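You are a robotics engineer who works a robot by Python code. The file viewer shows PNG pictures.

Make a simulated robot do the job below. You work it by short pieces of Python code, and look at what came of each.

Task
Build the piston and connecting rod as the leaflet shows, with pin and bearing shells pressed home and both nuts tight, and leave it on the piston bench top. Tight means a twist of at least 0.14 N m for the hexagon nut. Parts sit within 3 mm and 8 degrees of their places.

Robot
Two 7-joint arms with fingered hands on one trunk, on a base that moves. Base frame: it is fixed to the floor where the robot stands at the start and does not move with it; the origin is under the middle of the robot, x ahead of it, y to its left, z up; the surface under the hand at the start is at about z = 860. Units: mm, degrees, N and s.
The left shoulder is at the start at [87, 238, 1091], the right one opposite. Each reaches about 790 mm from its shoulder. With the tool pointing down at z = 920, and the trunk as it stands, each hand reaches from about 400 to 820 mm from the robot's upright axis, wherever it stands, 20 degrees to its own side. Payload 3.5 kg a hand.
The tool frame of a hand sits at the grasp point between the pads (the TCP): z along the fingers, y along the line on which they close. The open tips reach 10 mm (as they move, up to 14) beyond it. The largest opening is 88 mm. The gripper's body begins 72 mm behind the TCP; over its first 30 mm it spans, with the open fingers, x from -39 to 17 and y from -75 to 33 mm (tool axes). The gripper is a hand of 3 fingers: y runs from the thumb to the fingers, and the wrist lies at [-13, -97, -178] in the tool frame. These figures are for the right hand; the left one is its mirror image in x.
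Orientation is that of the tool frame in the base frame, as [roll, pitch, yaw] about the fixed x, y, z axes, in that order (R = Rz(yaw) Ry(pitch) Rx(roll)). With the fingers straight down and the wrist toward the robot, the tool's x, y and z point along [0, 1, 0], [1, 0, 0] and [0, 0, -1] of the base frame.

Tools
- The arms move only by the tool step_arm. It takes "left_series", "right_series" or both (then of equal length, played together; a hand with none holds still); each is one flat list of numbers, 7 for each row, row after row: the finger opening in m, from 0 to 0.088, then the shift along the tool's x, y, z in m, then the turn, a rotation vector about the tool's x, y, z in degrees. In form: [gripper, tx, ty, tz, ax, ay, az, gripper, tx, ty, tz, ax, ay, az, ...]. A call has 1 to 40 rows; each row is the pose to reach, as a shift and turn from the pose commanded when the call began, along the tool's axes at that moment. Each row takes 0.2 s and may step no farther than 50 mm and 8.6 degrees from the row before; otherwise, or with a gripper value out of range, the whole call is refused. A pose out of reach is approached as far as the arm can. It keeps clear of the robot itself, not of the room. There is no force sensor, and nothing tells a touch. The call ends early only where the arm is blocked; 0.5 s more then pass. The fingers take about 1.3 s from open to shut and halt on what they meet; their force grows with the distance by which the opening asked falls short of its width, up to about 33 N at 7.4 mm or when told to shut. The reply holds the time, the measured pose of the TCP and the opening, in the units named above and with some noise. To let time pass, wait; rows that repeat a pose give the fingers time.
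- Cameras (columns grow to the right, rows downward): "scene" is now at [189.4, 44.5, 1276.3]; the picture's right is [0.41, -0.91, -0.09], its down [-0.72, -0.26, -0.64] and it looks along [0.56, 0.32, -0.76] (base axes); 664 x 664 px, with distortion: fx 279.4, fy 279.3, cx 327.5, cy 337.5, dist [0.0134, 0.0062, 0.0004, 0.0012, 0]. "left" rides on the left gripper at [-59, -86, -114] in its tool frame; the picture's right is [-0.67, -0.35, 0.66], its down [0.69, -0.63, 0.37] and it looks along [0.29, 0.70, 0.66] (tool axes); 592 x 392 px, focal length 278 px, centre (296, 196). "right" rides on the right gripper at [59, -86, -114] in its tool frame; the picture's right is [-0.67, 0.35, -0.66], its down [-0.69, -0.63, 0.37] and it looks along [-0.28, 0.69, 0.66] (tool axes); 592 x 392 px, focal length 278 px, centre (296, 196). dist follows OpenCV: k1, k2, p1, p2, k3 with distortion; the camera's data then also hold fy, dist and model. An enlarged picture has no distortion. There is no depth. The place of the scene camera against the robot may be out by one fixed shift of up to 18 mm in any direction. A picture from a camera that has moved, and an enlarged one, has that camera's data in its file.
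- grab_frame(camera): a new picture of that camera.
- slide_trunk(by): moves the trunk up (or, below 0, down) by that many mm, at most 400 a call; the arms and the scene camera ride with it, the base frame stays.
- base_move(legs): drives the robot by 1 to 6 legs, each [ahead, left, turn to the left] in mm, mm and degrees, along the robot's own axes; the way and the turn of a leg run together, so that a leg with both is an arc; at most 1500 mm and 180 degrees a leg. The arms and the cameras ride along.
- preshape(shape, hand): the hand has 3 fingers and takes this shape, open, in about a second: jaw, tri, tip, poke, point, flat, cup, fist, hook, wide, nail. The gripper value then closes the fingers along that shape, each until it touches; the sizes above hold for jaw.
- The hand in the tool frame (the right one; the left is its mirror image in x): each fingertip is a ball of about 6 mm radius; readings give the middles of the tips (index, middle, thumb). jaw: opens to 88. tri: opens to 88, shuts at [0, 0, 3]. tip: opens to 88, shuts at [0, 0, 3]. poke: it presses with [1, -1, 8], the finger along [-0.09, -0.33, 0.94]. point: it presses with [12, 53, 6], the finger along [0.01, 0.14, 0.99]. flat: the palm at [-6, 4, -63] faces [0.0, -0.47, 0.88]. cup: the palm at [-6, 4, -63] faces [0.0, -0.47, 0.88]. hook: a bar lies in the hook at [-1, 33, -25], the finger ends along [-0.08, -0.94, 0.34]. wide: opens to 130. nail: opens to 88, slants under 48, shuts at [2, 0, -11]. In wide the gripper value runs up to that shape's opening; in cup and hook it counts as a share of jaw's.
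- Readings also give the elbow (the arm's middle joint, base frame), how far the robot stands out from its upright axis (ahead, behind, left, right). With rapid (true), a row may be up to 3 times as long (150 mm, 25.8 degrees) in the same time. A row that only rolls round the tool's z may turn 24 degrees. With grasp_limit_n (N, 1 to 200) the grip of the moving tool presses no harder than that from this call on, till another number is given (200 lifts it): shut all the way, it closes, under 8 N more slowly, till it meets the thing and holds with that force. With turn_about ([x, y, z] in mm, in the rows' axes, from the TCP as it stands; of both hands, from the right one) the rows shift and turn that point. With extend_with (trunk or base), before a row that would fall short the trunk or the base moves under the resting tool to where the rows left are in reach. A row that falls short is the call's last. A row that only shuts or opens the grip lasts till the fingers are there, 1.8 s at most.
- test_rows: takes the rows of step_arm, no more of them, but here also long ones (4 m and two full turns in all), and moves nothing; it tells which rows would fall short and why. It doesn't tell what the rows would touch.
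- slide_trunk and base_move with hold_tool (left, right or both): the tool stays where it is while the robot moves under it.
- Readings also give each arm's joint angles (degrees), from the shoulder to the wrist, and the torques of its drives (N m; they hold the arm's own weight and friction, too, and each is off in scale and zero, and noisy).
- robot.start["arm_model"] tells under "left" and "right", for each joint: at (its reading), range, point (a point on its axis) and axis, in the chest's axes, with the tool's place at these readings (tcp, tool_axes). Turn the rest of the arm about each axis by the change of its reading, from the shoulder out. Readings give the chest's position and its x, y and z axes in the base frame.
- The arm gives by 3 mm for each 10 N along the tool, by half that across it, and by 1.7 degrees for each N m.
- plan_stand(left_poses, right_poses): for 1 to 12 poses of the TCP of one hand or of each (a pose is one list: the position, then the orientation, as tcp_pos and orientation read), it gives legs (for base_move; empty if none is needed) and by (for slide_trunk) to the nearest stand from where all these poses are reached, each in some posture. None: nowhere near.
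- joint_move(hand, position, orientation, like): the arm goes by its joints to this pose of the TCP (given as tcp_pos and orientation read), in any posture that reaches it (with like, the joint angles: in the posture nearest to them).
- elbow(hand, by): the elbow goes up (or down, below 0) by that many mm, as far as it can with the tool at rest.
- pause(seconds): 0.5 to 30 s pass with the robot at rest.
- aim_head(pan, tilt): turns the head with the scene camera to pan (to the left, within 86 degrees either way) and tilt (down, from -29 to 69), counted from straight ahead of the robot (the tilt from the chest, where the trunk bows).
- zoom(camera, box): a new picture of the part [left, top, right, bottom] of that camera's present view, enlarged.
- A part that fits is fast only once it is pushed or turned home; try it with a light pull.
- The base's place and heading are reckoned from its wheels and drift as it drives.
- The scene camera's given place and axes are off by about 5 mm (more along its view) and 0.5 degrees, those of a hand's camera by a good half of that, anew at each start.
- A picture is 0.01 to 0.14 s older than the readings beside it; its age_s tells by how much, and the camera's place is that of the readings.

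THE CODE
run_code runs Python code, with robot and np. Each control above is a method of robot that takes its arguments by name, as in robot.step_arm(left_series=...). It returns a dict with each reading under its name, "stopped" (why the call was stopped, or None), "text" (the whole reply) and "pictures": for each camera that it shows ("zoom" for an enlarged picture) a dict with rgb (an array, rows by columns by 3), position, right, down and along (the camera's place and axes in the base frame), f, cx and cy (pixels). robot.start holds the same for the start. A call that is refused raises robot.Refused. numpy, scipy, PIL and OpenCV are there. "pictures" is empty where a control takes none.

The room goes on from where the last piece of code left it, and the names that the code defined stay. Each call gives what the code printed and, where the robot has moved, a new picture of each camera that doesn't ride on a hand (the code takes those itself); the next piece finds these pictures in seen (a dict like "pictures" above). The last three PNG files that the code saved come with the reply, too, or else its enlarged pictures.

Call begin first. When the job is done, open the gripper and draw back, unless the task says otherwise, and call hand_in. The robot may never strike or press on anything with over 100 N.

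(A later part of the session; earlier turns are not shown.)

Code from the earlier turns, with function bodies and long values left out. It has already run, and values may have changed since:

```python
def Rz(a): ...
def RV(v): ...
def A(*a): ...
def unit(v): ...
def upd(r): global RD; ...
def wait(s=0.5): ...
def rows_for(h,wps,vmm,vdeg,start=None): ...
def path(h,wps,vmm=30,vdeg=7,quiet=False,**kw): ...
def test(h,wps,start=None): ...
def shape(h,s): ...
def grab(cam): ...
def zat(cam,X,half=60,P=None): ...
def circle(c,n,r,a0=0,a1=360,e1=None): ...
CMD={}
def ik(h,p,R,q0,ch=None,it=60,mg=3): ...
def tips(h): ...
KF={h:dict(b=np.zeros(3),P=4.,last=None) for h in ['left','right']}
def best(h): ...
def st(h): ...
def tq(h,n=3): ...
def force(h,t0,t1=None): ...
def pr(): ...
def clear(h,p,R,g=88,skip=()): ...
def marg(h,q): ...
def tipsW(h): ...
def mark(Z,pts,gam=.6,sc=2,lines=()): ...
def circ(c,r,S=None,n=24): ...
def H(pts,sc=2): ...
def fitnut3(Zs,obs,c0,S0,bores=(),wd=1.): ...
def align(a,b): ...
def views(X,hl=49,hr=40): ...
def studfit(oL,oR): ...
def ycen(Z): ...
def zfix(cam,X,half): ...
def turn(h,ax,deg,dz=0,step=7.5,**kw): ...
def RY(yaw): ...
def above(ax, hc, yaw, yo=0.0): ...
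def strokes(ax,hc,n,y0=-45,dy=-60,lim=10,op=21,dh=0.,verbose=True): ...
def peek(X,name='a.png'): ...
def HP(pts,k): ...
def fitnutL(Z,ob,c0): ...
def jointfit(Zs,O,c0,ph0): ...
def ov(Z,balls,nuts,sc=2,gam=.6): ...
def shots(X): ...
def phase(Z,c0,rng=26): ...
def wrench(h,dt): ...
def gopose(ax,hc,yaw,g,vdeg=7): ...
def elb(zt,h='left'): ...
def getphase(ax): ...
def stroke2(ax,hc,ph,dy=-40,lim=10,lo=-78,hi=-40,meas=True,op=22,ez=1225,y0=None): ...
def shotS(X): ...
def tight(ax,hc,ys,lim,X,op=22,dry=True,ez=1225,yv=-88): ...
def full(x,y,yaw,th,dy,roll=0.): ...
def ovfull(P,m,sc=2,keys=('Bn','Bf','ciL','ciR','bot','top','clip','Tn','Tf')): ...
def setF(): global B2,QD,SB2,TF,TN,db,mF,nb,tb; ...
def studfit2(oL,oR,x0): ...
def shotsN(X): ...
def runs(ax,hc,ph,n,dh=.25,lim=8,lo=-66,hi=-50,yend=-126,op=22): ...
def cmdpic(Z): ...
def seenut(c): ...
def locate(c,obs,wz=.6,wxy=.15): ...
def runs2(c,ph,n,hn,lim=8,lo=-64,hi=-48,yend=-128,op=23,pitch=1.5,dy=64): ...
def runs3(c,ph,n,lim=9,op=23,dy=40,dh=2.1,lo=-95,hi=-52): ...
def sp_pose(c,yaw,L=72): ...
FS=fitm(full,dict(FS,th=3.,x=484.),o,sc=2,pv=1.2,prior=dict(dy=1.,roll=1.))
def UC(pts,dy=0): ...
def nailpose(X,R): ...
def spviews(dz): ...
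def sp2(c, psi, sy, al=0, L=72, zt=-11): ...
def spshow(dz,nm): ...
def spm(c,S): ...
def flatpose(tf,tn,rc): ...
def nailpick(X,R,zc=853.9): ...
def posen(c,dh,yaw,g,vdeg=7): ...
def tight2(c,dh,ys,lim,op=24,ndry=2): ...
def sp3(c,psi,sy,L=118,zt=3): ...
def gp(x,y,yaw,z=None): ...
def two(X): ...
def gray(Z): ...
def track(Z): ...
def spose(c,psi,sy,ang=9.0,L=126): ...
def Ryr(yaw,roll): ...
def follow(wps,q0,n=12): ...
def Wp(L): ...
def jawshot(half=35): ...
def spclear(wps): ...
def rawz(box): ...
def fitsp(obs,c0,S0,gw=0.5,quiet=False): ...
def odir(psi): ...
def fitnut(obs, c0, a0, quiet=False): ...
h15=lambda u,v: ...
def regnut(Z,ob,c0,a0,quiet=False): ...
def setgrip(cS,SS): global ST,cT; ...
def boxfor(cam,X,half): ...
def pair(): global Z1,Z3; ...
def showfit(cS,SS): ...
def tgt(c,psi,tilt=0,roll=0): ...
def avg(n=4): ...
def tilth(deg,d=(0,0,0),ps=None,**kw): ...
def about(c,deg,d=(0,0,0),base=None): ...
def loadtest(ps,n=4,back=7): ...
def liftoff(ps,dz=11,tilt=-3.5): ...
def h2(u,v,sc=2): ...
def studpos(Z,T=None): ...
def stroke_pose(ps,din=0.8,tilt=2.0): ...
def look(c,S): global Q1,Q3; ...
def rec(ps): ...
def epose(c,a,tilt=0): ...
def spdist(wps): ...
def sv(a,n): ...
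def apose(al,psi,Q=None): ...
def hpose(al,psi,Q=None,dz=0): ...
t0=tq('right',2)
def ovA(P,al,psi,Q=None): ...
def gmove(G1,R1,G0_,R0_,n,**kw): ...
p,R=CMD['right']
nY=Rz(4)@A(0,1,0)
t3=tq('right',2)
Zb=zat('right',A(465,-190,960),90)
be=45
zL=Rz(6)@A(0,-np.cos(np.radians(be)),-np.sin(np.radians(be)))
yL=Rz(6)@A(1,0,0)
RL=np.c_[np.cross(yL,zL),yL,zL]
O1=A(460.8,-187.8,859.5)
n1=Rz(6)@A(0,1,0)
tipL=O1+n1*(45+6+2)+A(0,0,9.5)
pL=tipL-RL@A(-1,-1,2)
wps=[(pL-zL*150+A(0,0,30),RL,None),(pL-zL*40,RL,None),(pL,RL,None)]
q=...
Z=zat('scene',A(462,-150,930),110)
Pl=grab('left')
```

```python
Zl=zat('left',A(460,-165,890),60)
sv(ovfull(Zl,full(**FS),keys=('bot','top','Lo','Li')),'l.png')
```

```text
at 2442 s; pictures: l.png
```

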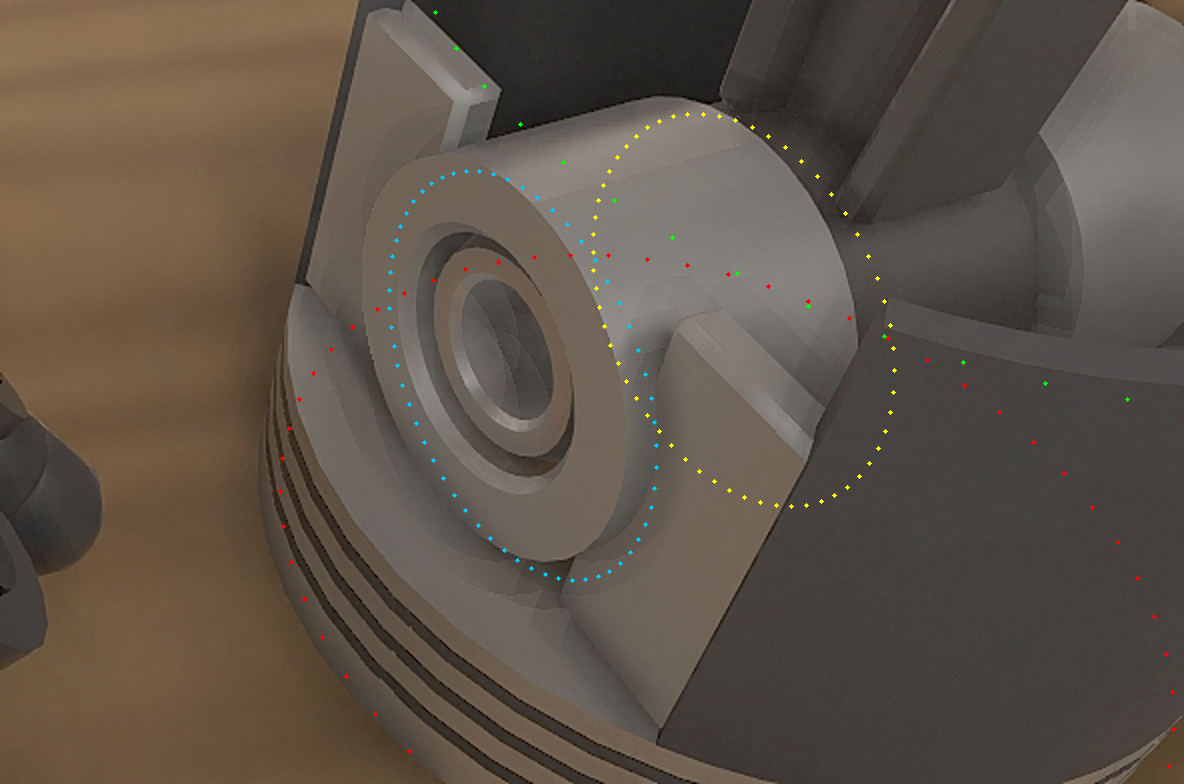

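```python
O1=A(462,-186,859.5)
tipL=O1+n1*(45+6+1.5)+A(0,0,10)
pL=tipL-RL@A(-2,0.5,3)
path('left',[(pL-zL*10,RL,None),(pL,RL,None)],vmm=4,vdeg=3)
wait(.5); st('left'); print(tips('left'))
pc0,Rc0=CMD['right']; pc0=pc0+A(0,0,-1.5); Rc0=Rc0.copy(); t1v=Rz(6)@A(1,0,0)
def Yf(a): r=np.radians(a); return -39.5*np.cos(r)+124.4*np.sin(r) if a<=90 else 18-39.5*np.cos(r)+106.4*np.sin(r)
def Hf(a): r=np.radians(a); return 39.5*np.sin(r)+124.4*np.cos(r) if a<=90 else 39.5*np.sin(r)+106.4*np.cos(r)
def hp2(a,dy=0,dz=0):
    g=max(0,a-15)*80/85
    return pc0+n1*(Yf(a)-Yf(0)+dy)+A(0,0,Hf(a)-Hf(0)+dz), RV(-t1v*g)@Rc0, None
tl0=tq('left',1)
path('right',[hp2(0)]+[hp2(0,2)]+[hp2(a,2) for a in np.arange(1,12.1,1)],vmm=2,vdeg=1)
t4=tq('right',2); st('right'); st('left'); print(tips('right'),force('right',t0,t4),force('left',tl0),tips('left'))
Z=zat('scene',A(462,-165,950),110); Pl=grab('left')
sv(Pl['rgb'],'l.png'); sv(Z['rgb'],'z.png')
```

```text
left p [ 454.43 -131.65  870.64] z [ 0.07 -0.7  -0.71] y [ 0.99  0.11 -0.  ] open 0.1 err [-1.39 -1.54  0.59] filt [-1.22 -1.32  0.43] [-0.02  0.21  0.09] q [46, 42, -63, 117, 27, -60, 130]
left p [ 454.38 -131.82  870.47] z [ 0.07 -0.7  -0.71] y [ 0.99  0.11 -0.  ] open 0.1 err [-1.31 -1.66  0.09] filt [-1.26 -1.49  0.26] [-0.02  0.21  0.09] q [46, 42, -63, 117, 27, -60, 130]
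[[ -2.4   0.5   3. ]
 [  6.3  -2.9 -39.2]
 [ -6.5  -1.9 -34.4]]
right p [ 464.   -154.73  990.19] z [-0.08  0.97 -0.21] y [1.   0.09 0.03] open 13.3 err [ 0.55 -3.08  2.36] filt [ 0.69 -1.81  1.75] [-0.22  0.04  0.15] q [22, 30, -21, 115, 79, -43, 63]
right p [ 464.   -154.73  990.19] z [-0.08  0.97 -0.21] y [1.   0.09 0.03] open 13.3 err [ 0.71 -3.31  2.36] filt [ 0.69 -1.81  1.75] [-0.22  0.04  0.15] q [22, 30, -21, 115, 79, -43, 63]
left p [ 454.03 -131.11  870.13] z [ 0.08 -0.7  -0.71] y [ 0.99  0.11 -0.  ] open 0.1 err [-2.16  0.33 -0.61] filt [-1.61 -0.78 -0.08] [-0.11  0.13  0.26] q [46, 42, -63, 117, 27, -60, 130]
[[  3.1  11.7   2.6]
 [ -9.8  10.9   2.6]
 [ -1.  -21.4   3.6]] [ 2.06  5.5  -0.22] [-2.04 -1.81  2.61] [[ -2.7   0.1   1.9]
 [  6.3  -2.9 -39.2]
 [ -4.5  -3.  -35.6]]
at 2452 s; pictures: scene, l.png, z.png
```

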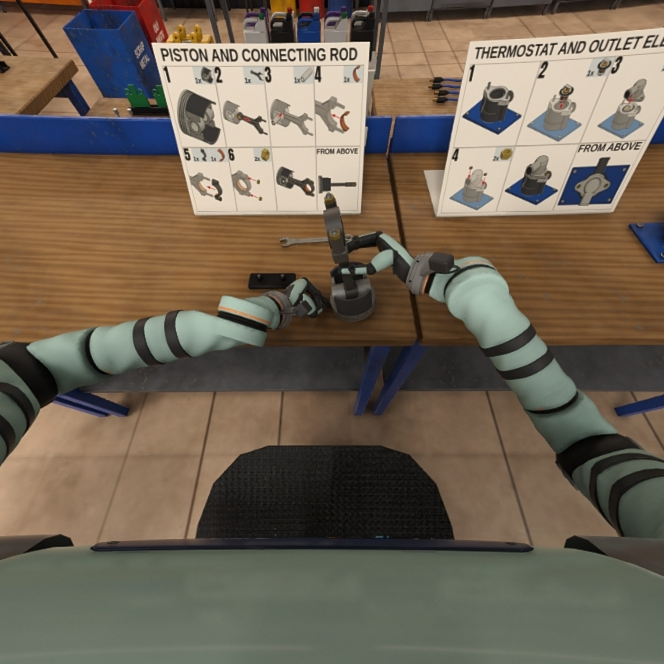

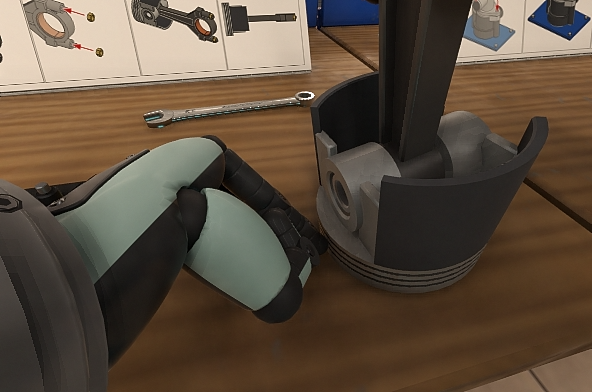

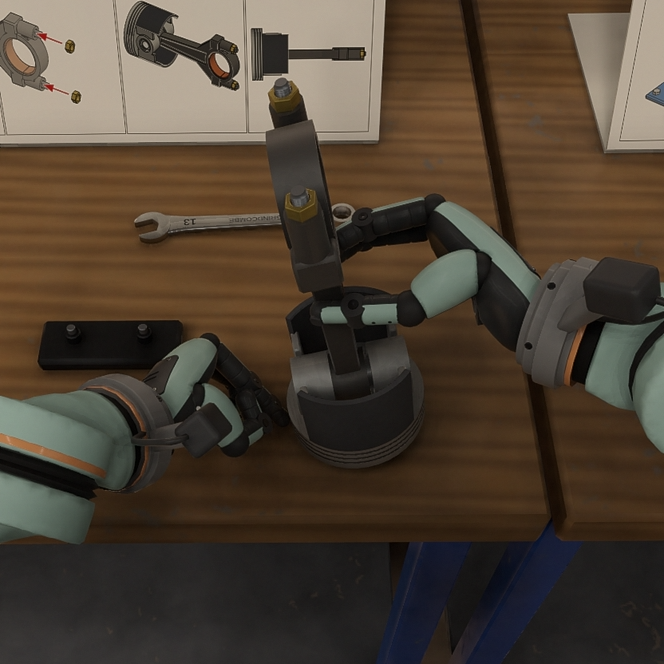

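```python
path('right',[hp2(a,2) for a in np.arange(13,24.1,1)],vmm=2.5,vdeg=1.2)
t4=tq('right',1); st('right'); st('left'); print(tips('right'),force('right',t0,t4),force('left',tl0),tips('left'))
Z=zat('scene',A(462,-145,950),110); Pl=grab('left')
sv(Pl['rgb'],'l.png'); sv(Z['rgb'],'z.png')
```

```text
right p [ 460.95 -127.67  990.  ] z [-0.07  0.93 -0.35] y [1.   0.09 0.03] open 12.4 err [ 0.25 -1.98  1.74] filt [ 0.49 -1.89  1.75] [-0.28  0.51 -0.27] q [26, 27, -24, 118, 66, -54, 77]
right p [ 460.95 -127.67  990.  ] z [-0.07  0.93 -0.35] y [1.   0.09 0.03] open 12.4 err [ 0.31 -2.2   1.74] filt [ 0.49 -1.89  1.75] [-0.28  0.51 -0.37] q [26, 27, -24, 118, 66, -54, 77]
left p [ 453.71 -130.49  869.95] z [ 0.07 -0.7  -0.71] y [ 0.99  0.11 -0.  ] open 0.1 err [-2.55  1.01 -0.61] filt [-1.93 -0.17 -0.26] [-0.13  0.27  0.12] q [46, 42, -63, 117, 27, -60, 130]
[[  6.4  11.9   3.1]
 [ -9.5  10.7   4.4]
 [ -1.  -21.4   3.6]] [4.46 5.22 2.73] [-0.28 -2.99  1.99] [[ -1.5   3.2   3. ]
 [  6.3  -2.9 -39.2]
 [ -4.5  -3.  -35.6]]
at 2455 s; pictures: scene, l.png, z.png
```

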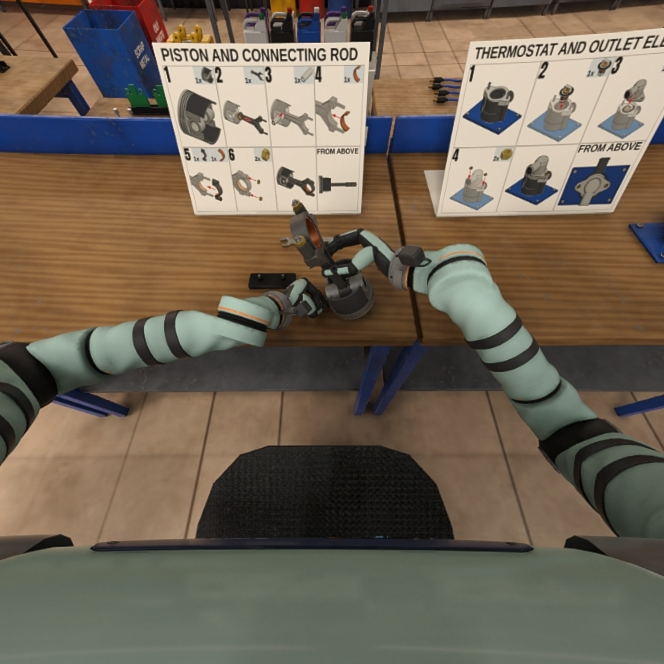

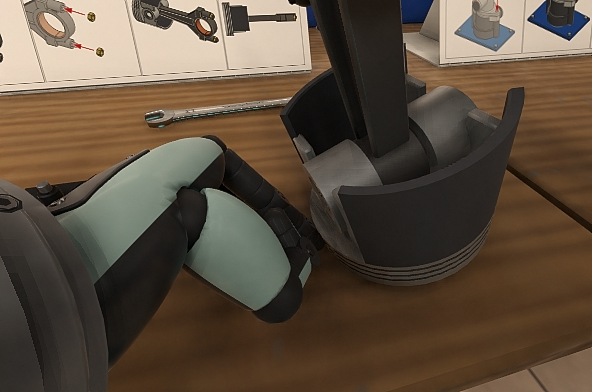

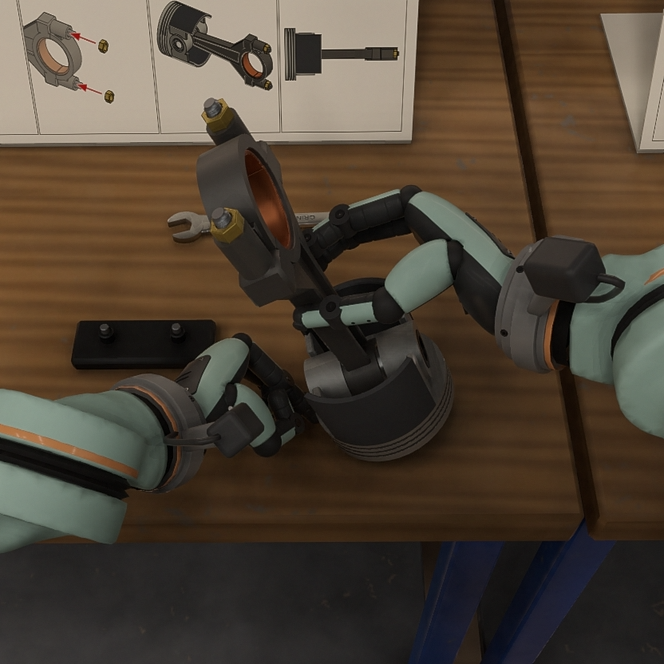

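```python
pl,_=CMD['left']
path('right',[hp2(a,2,-0.5) for a in np.arange(25,29.1,1)],vmm=2.5,vdeg=1.2,quiet=True)
path('left',[(pl+n1*2,RL,None)],vmm=1,quiet=True)
path('right',[hp2(a,2,-0.5) for a in np.arange(30,34.1,1)],vmm=2.5,vdeg=1.2,quiet=True)
path('left',[(pl+n1*8+A(0,0,1),RL,None),(pl+n1*20+A(0,0,5),RL,None)],vmm=2,quiet=True)
t4=tq('right',1); st('right'); st('left'); print(tips('right'),force('right',t0,t4),tips('left'))
Z=zat('scene',A(462,-130,950),110); Pl=grab('left')
sv(Pl['rgb'],'l.png'); sv(Z['rgb'],'z.png')
```

```text
right p [ 458.33 -105.    984.65] z [-0.07  0.86 -0.5 ] y [0.99 0.1  0.04] open 12.7 err [-0.88 -1.47  1.33] filt [ 0.21 -1.4   1.39] [-0.19 -0.09 -0.01] q [31, 25, -27, 119, 59, -64, 84]
left p [ 452.51 -110.68  874.93] z [ 0.07 -0.71 -0.7 ] y [ 0.99  0.11 -0.  ] open 0.1 err [-0.04  0.56 -0.61] filt [-1.05 -0.25 -0.28] [-0.22  0.19  0.09] q [46, 46, -64, 119, 27, -58, 130]
[[  4.1  12.7   2.8]
 [ -9.4  10.4   3.8]
 [  0.2 -21.7   2.3]] [ 3.64  2.49 -1.95] [[ -2.5   1.1   3.1]
 [  6.3  -2.9 -39.2]
 [ -4.5  -3.  -35.6]]
at 2461 s; pictures: scene, l.png, z.png
```

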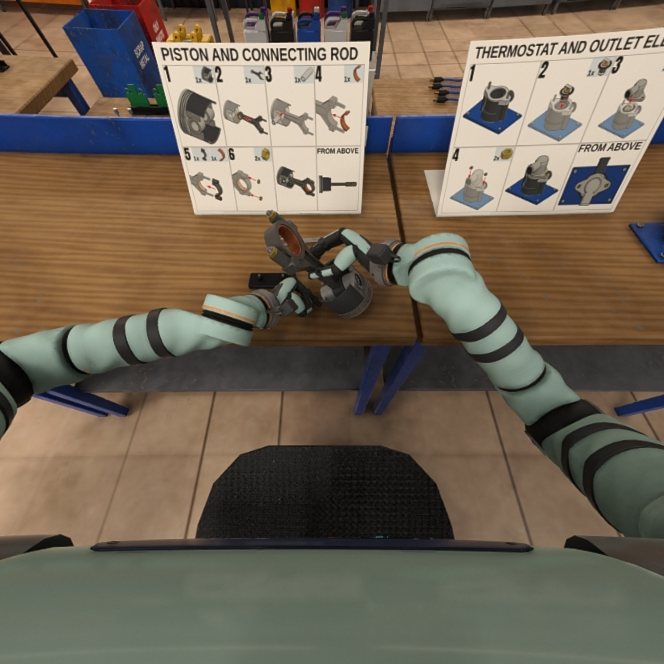

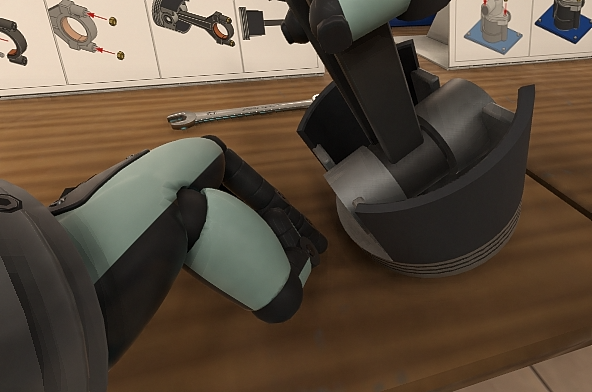

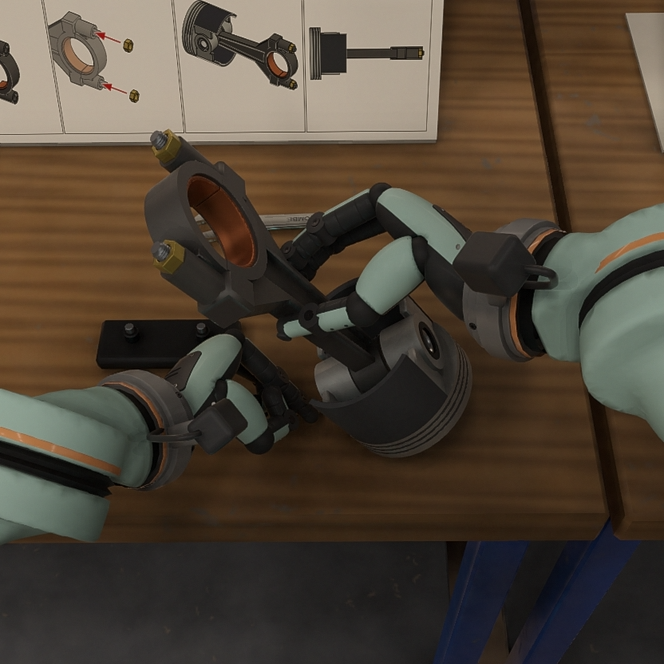

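```python
pl,_=CMD['left']
wps=[(pl+n1*60+A(0,0,25),RL,None),(A(445,60,930),RL,None),(A(470,200,960),RL,None)]
print(test('left',wps))
path('left',wps,vmm=12)
st('right')
print(test('right',[hp2(a,2,-0.5) for a in np.arange(36,100.1,4)]))
path('right',[hp2(a,2,-0.5) for a in np.arange(35,60.1,1)],vmm=3,vdeg=1.5,quiet=True)
t4=tq('right',1); st('right'); print(tips('right'),force('right',t0,t4))
Z=zat('scene',A(455,-95,930),120); Pl=zat('left',A(455,-95,930),120); Pr=grab('right')
sv(Pl['rgb'],'l.png'); sv(Z['rgb'],'z.png'); sv(Pr['rgb'],'r.png')
```

```text
every row is in reach
left fingertips at the last pose, as now bent (base frame): [[409.0, 508.0, 959.0], [395.0, 542.0, 983.0], [399.0, 531.0, 988.0]]
left p [469.72 199.91 960.02] z [ 0.07 -0.71 -0.7 ] y [ 0.99  0.11 -0.  ] open 0.1 err [-0.08 -0.04  0.1 ] filt [-0.28 -0.09  0.02] [-0.22  0.19  0.09] q [103, 98, -132, 112, 35, 13, 105]
right p [ 457.95 -104.85  984.54] z [-0.07  0.86 -0.5 ] y [0.99 0.1  0.04] open 12.6 err [-0.99 -0.94  1.03] filt [-0.17 -1.25  1.27] [-0.34  0.19 -0.19] q [31, 25, -27, 119, 59, -64, 84]
every row is in reach
right fingertips at the last pose, as now bent (base frame): [[434.0, 307.0, 875.0], [438.0, 292.0, 874.0], [405.0, 291.0, 874.0]]
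right p [452.93 -53.23 954.58] z [-0.04  0.58 -0.81] y [0.99 0.11 0.04] open 12.3 err [ 0.36  0.05 -0.35] filt [ 0.16 -0.52  0.13] [-0.07  0.02 -0.09] q [43, 16, -39, 115, 51, -92, 97]
[[  3.8  12.5   3.3]
 [-11.4  11.4   3.4]
 [ -2.2 -20.9   3.2]] [3.31 3.15 9.14]
at 2474 s; pictures: scene, l.png, z.png, r.png
```

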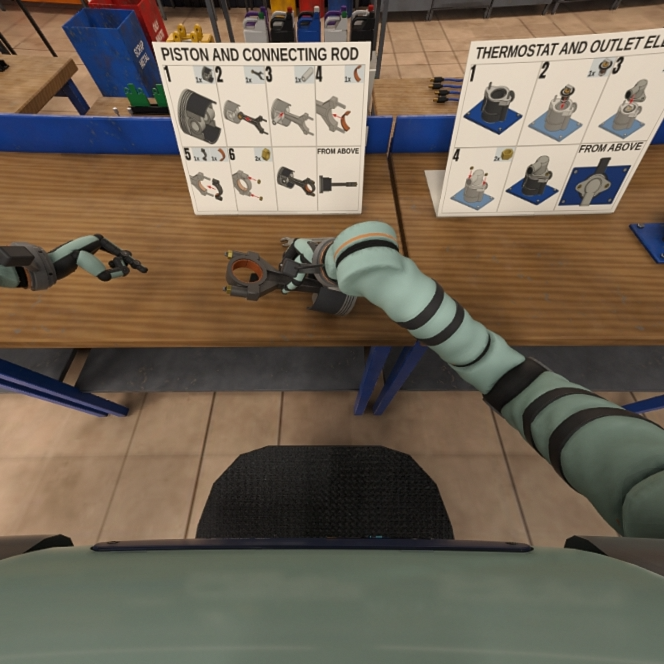

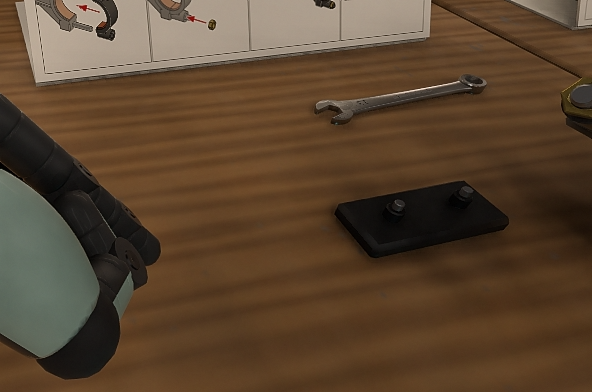

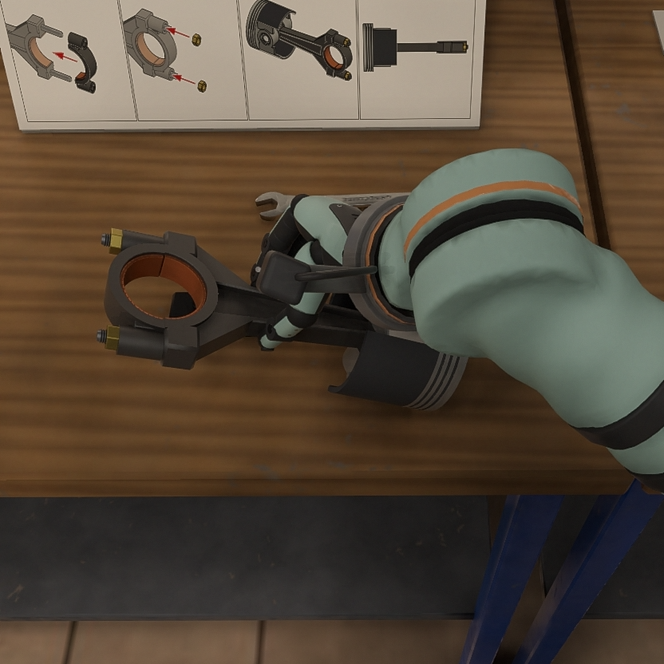

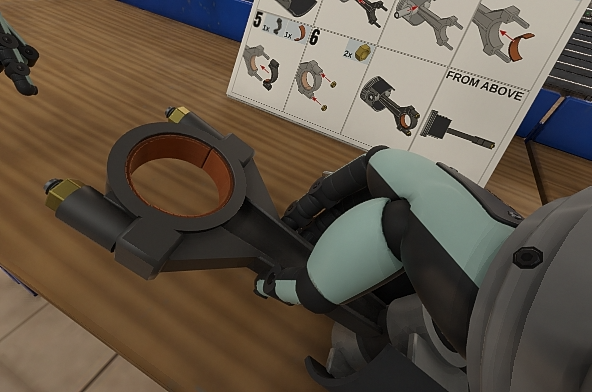

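```python
pW,RW=gp(440,200,-90,1000)[:2]
print(test('left',[(pW,RW,None)]))
path('left',[(pW,RW,None)],vmm=15,vdeg=7)
Q0=A(462,-186,859.5)+n1*46.5
def ovA(P,al,psi,Q=None):
    O,F=apose(al,psi,Q); c=lambda ctr,ax,r: circle(O+F@A(*ctr),F@A(*ax),r)[::3]
    return mark(P,[c((0,0,0),(0,0,1),45),c((0,0,63),(0,0,1),45),c((0,-11,188.8),(0,1,0),25),c((0,-31,39.8),(0,1,0),9),c((36,0,211.8),(0,0,1),8.6),c((-36,0,211.8),(0,0,1),8.6)],sc=2)
Z=zat('scene',A(455,-75,930),120); Pl=zat('left',A(455,-75,930),120)
sv(ovA(Z,60,6),'z.png'); sv(ovA(Pl,60,6),'l.png')
```

```text
every row is in reach
left fingertips at the last pose, as now bent (base frame): [[378.0, 505.0, 997.0], [386.0, 511.0, 1039.0], [374.0, 508.0, 1035.0]]
left p [443.17 199.99 999.95] z [ 0. -0. -1.] y [ 0. -1.  0.] open 0.1 err [1.4  0.04 0.  ] filt [ 1.17 -0.01 -0.05] [-0.   0.   0.1] q [112, 89, -121, 98, -49, 69, 72]
at 2478 s; pictures: scene, z.png, l.png
```

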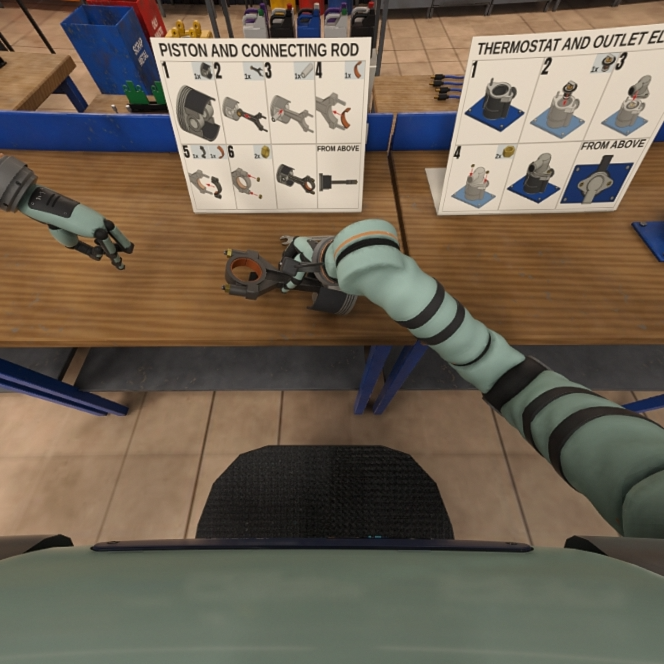

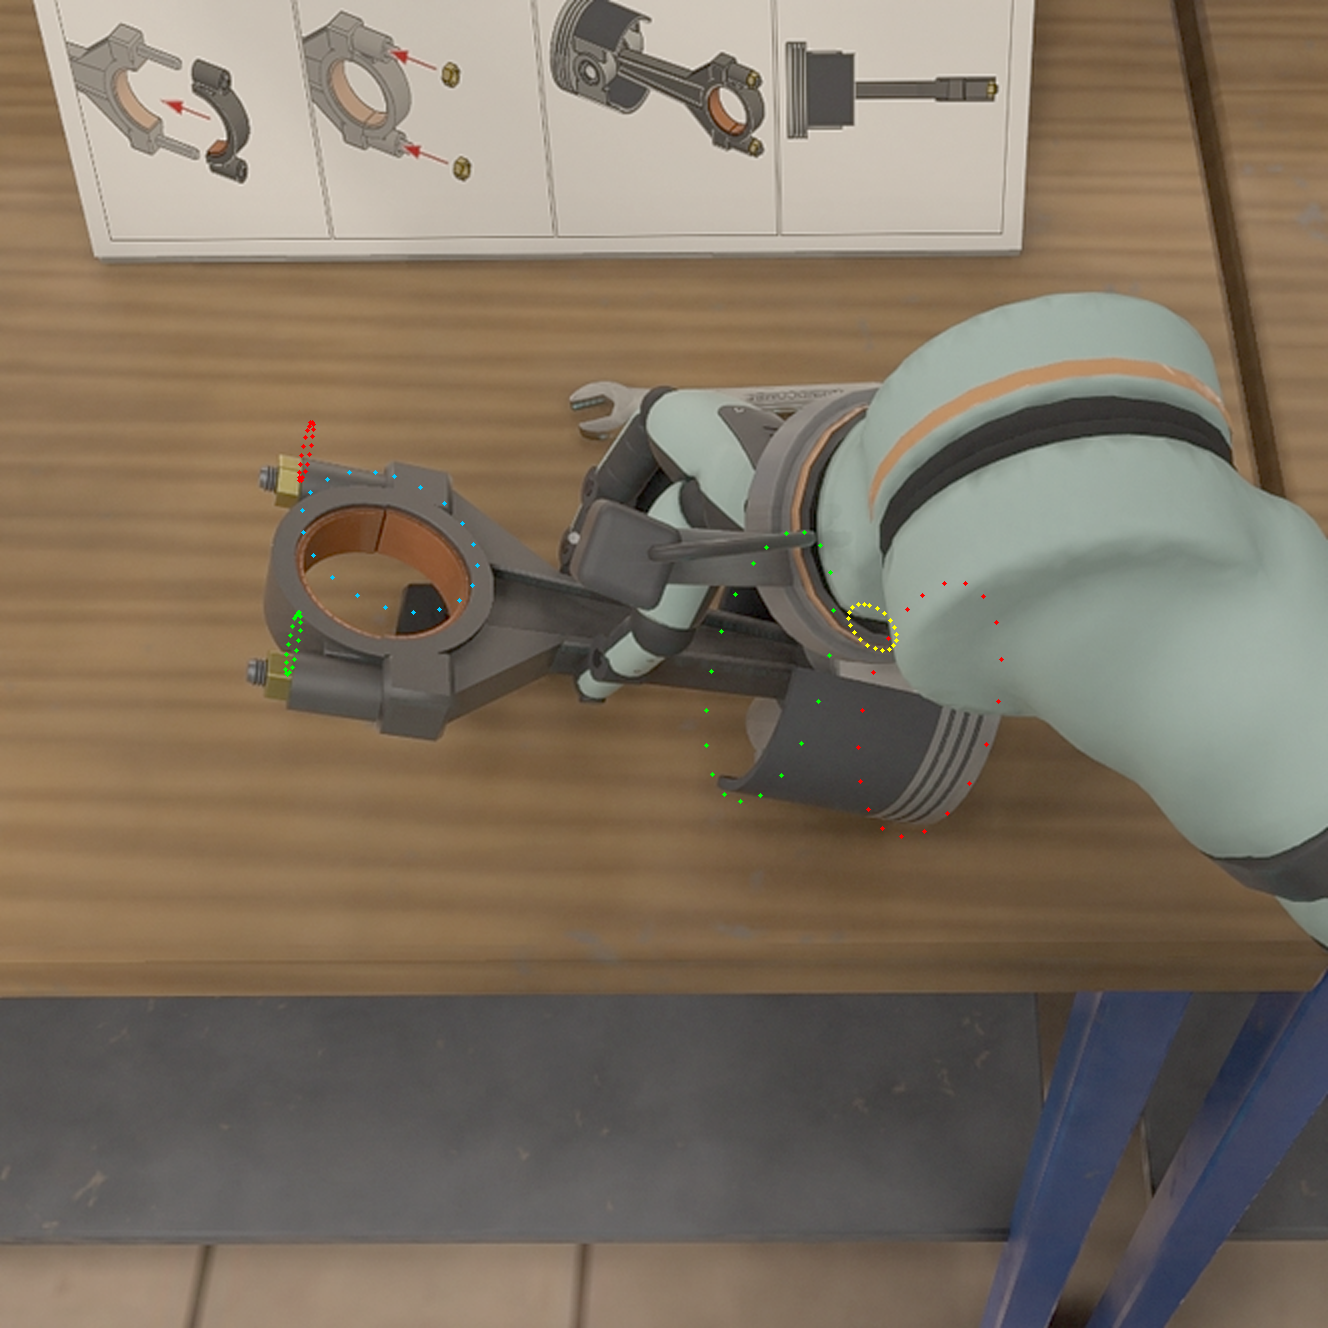

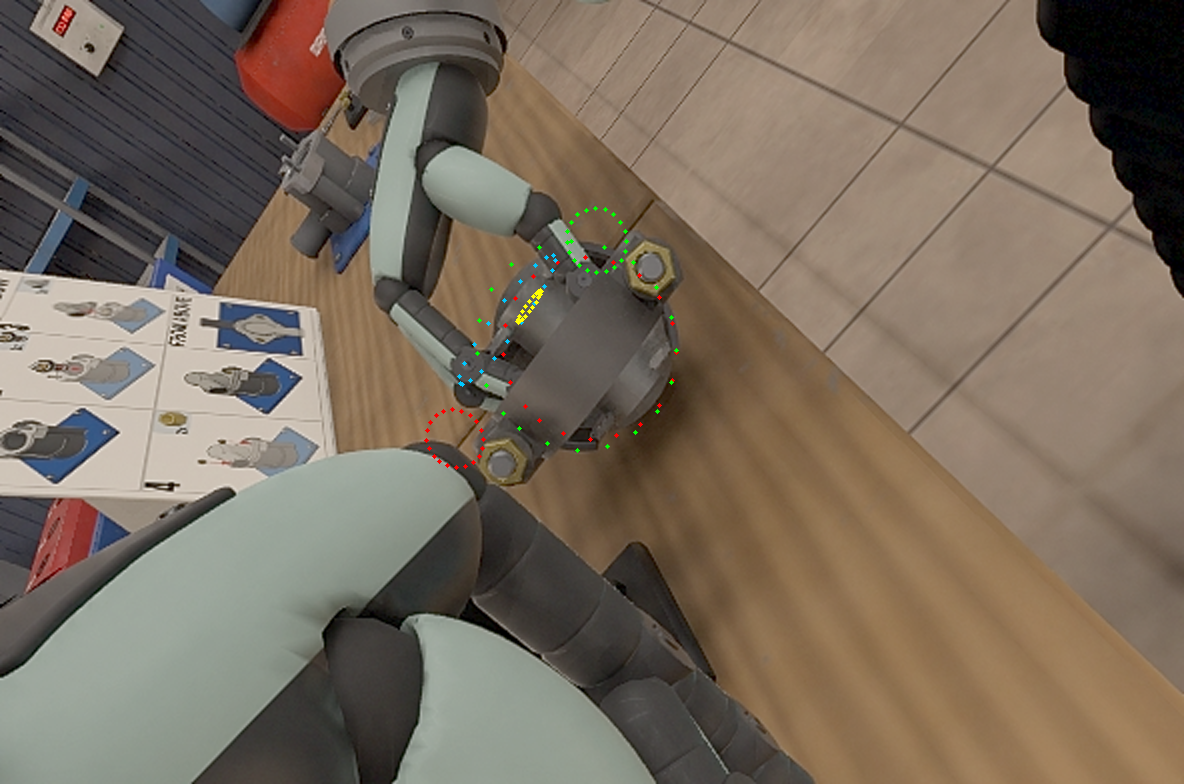

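```python
def tri2(obs):
    M=np.zeros((3,3)); v=np.zeros(3)
    for P,(u,w) in obs:
        u,w=h2(u,w,2); d=unit(P['along']+(u-P['cx'])/P['f']*P['right']+(w-P['cy'])/P['f']*P['down']); N=np.eye(3)-np.outer(d,d); M+=N; v+=N@P['position']
    return np.linalg.solve(M,v)
Tf_=tri2([(Z,(262,478)),(Pl,(500,466))]); Tn_=tri2([(Z,(249,673)),(Pl,(651,266))])
print(Tf_,Tn_,np.linalg.norm(Tf_-Tn_))
O,F=apose(60,6); print(O+F@A(36,0,224.5),O+F@A(-36,0,224.5),'pin',O+F@A(0,0,39.8))
pb,Rb=best('right')
Zs=zat('scene',pb,35); Zr=zat('right',pb,40)
sv(mark(Zs,[],sc=1) if False else Zs['rgb'],'z.png'); sv(Zr['rgb'],'r.png')
```

```text
[472.    39.41 995.52] [400.12  31.66 994.38] 72.30973193479421
[ 474.95   35.24 1010.29] [ 403.34   27.71 1010.29] pin [ 455.86 -127.6   917.94]
at 2478 s; pictures: z.png, r.png
```

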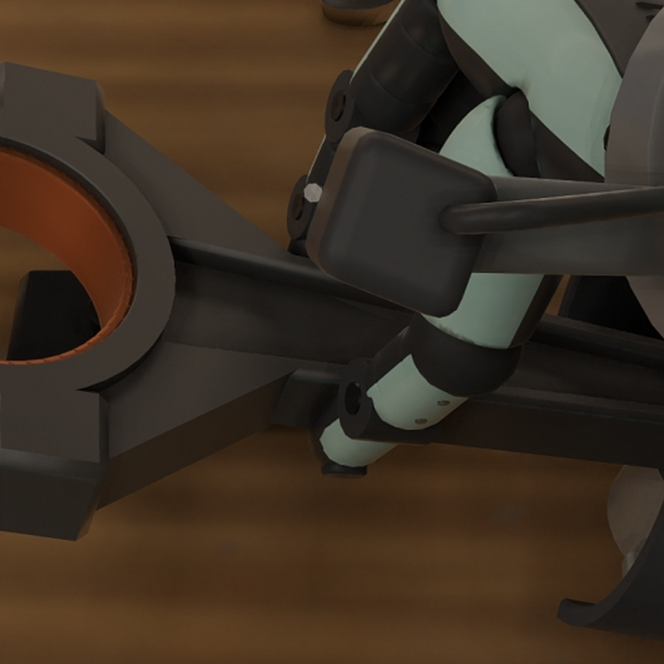

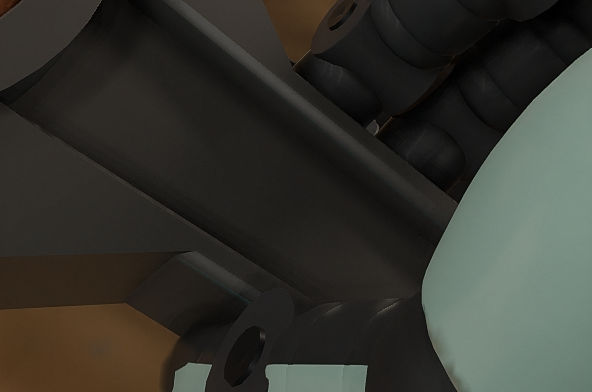

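```python
import cv2
Pr2=grab('right')
a=cv2.cvtColor(Pr['rgb'],cv2.COLOR_RGB2GRAY).astype(np.float32); b_=cv2.cvtColor(Pr2['rgb'],cv2.COLOR_RGB2GRAY).astype(np.float32)
def shift(a,b_,box):
    x0,y0,x1,y1=box; w=cv2.createHanningWindow((x1-x0,y1-y0),cv2.CV_32F)
    return np.round(cv2.phaseCorrelate(a[y0:y1,x0:x1].copy(),b_[y0:y1,x0:x1].copy(),w)[0],2)
print('bigend',shift(a,b_,(100,110,260,250)),'nut',shift(a,b_,(30,165,100,235)),'hand',shift(a,b_,(300,150,460,310)),'leaflet',shift(a,b_,(300,20,500,150)))
sv(np.hstack([Pr['rgb'],Pr2['rgb']]),'r.png')
```

```text
bigend [0.78 0.21] nut [ 1.37 -0.5 ] hand [-0.09 -0.06] leaflet [0.05 0.18]
at 2478 s; pictures: r.png
```

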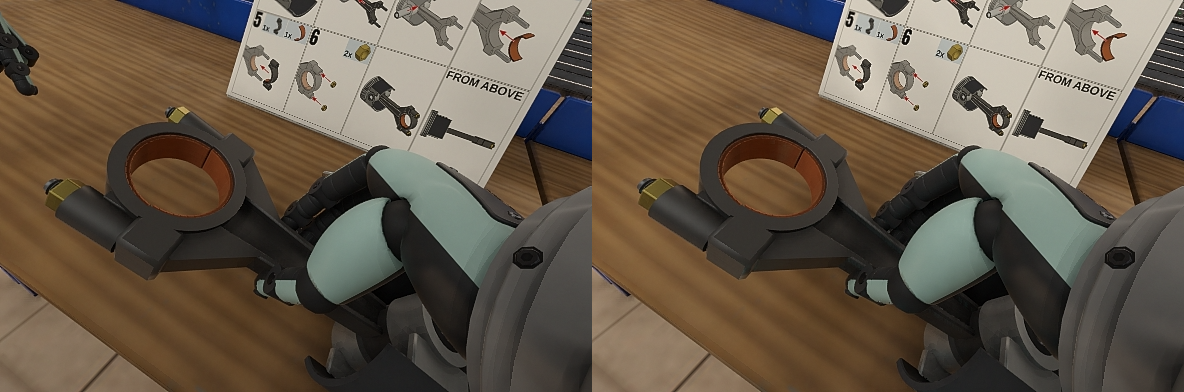

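```python
def hp3(a,dpsi,dy=2,dz=-0.5):
    p,R,_=hp2(a,dy,dz); T=Rz(dpsi); return Q0+T@(p-Q0),T@R,None
wps=[hp3(a,-3*min(1,(a-60)/22)) for a in np.arange(61,90.1,1)]
path('right',wps,vmm=3.5,vdeg=1.8,quiet=True)
st('right'); print(tips('right'))
Z=zat('scene',A(450,-55,890),130); Pl=zat('left',A(450,-20,890),110); Pr=grab('right')
sv(ovA(Z,93,4),'z.png'); sv(ovA(Pl,93,4),'l.png'); sv(Pr['rgb'],'r.png')
```

```text
right p [455.02 -17.29 896.99] z [ 0.02  0.13 -0.99] y [1.   0.08 0.03] open 11.8 err [-0.63 -1.35 -0.64] filt [-0.42 -1.05 -0.55] [-0.03 -0.12 -0.13] q [60, 8, -58, 97, 53, -113, 113]
[[  3.2  11.7   3.1]
 [-10.    9.6   3.6]
 [ -0.8 -21.8   2.8]]
at 2485 s; pictures: scene, z.png, l.png, r.png
```

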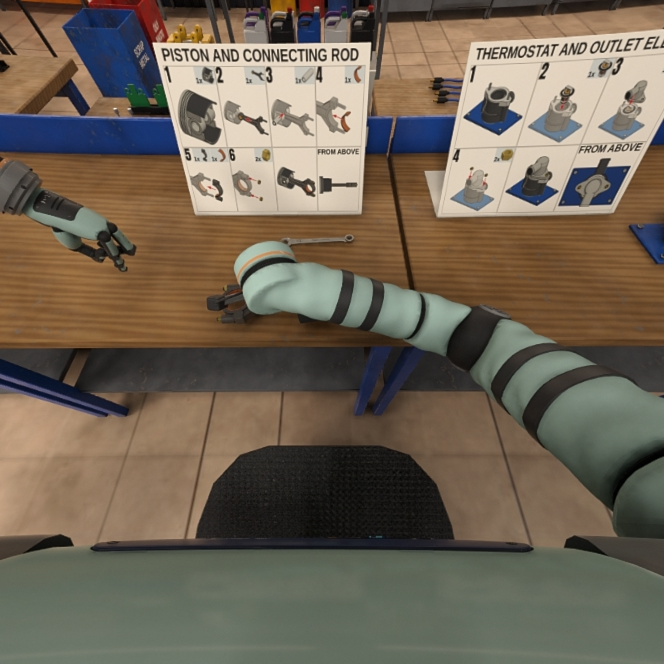

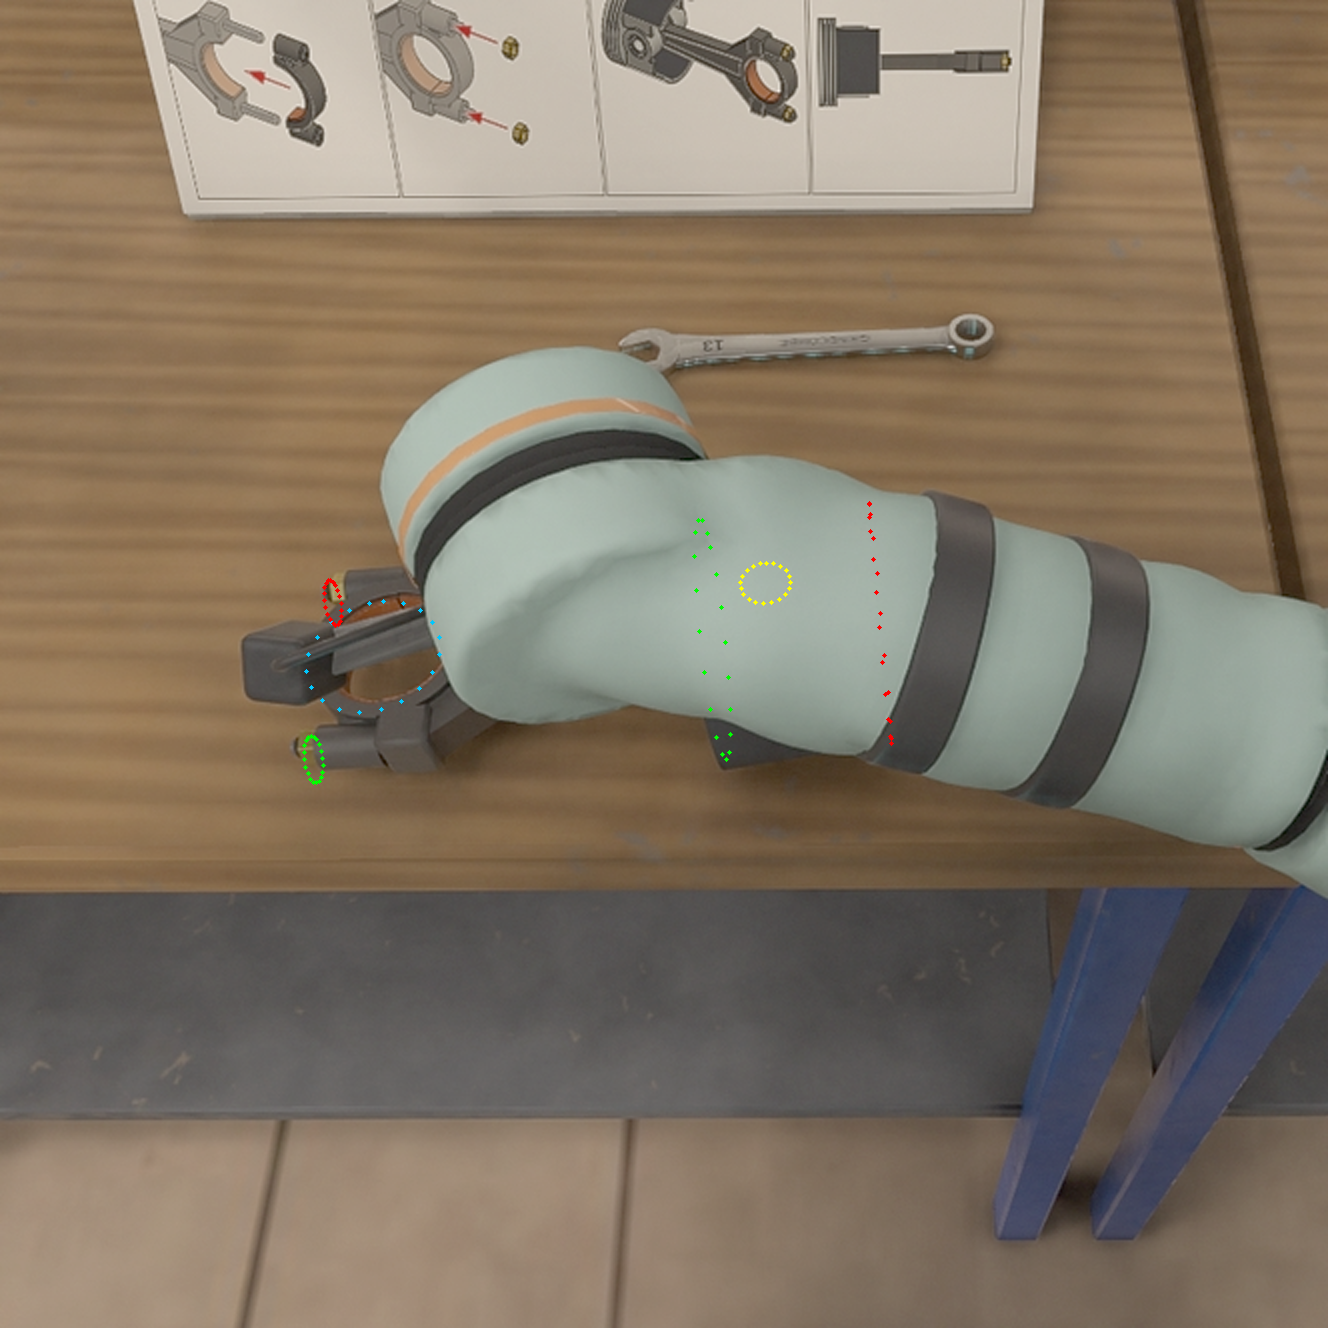

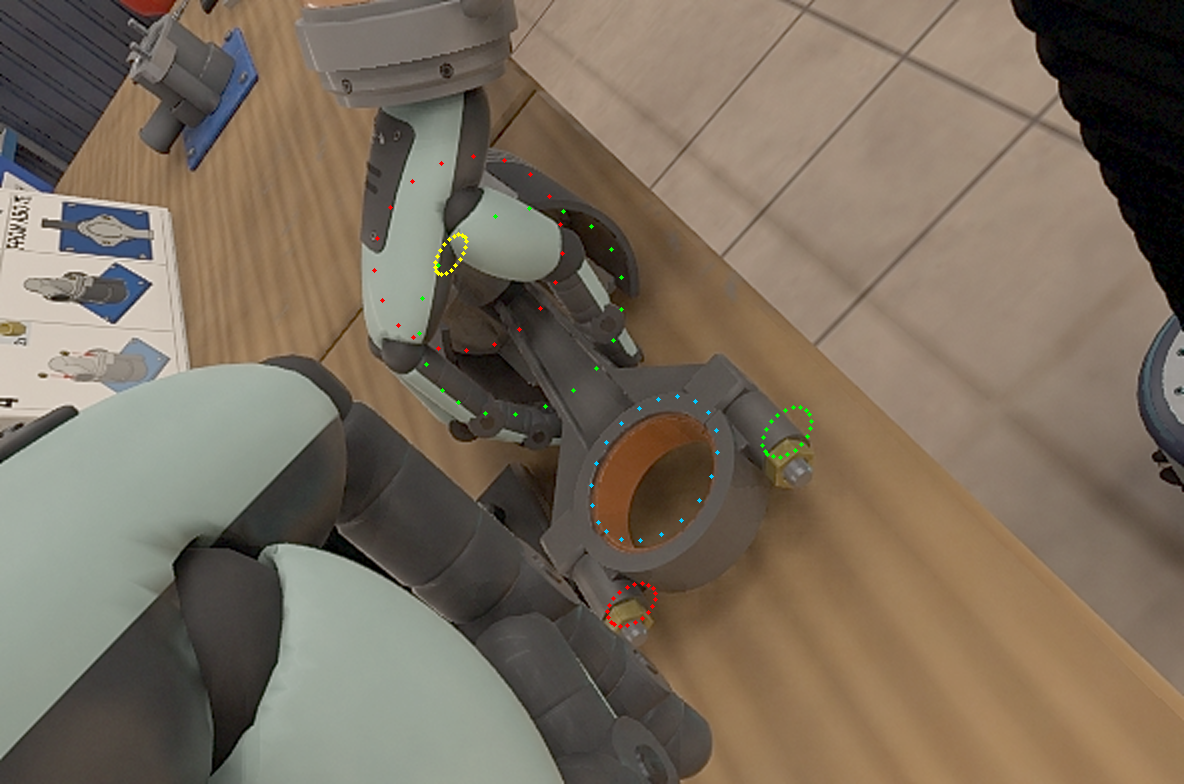

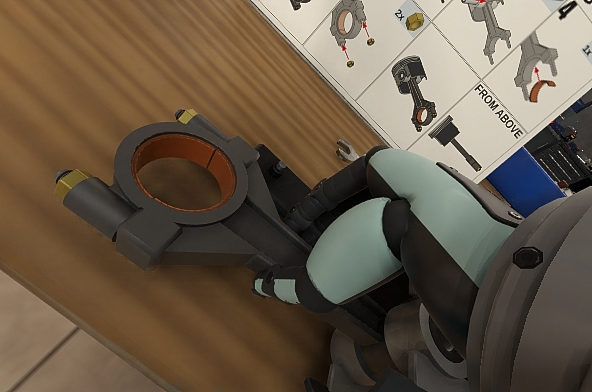

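```python
ta=tq('right',1)
for a1 in (93,94.5,96):
    path('right',[hp3(a1,-3)],vmm=1.0,vdeg=.8,quiet=True)
    Pr=grab('right'); print(a1,best('right')[0],force('right',ta),KF['right']['b'])
    globals()['Pr_%d'%a1]=Pr
sv(np.hstack([Pr_93['rgb'],Pr_94['rgb'],Pr_96['rgb']]),'r.png')
Pl=zat('left',A(450,20,880),80); sv(Pl['rgb'],'l.png')
```

```text
93 [454.49 -15.81 891.24] [-0.08 -0.45  0.55] [-0.84 -1.49 -0.68]
94.5 [454.57 -14.76 888.36] [-0.97 -0.18  1.47] [-0.72 -1.29 -0.71]
96 [454.67 -13.98 886.41] [ 1.06  0.35 -3.78] [-0.57 -1.28  0.21]
at 2489 s; pictures: scene, r.png, l.png
```

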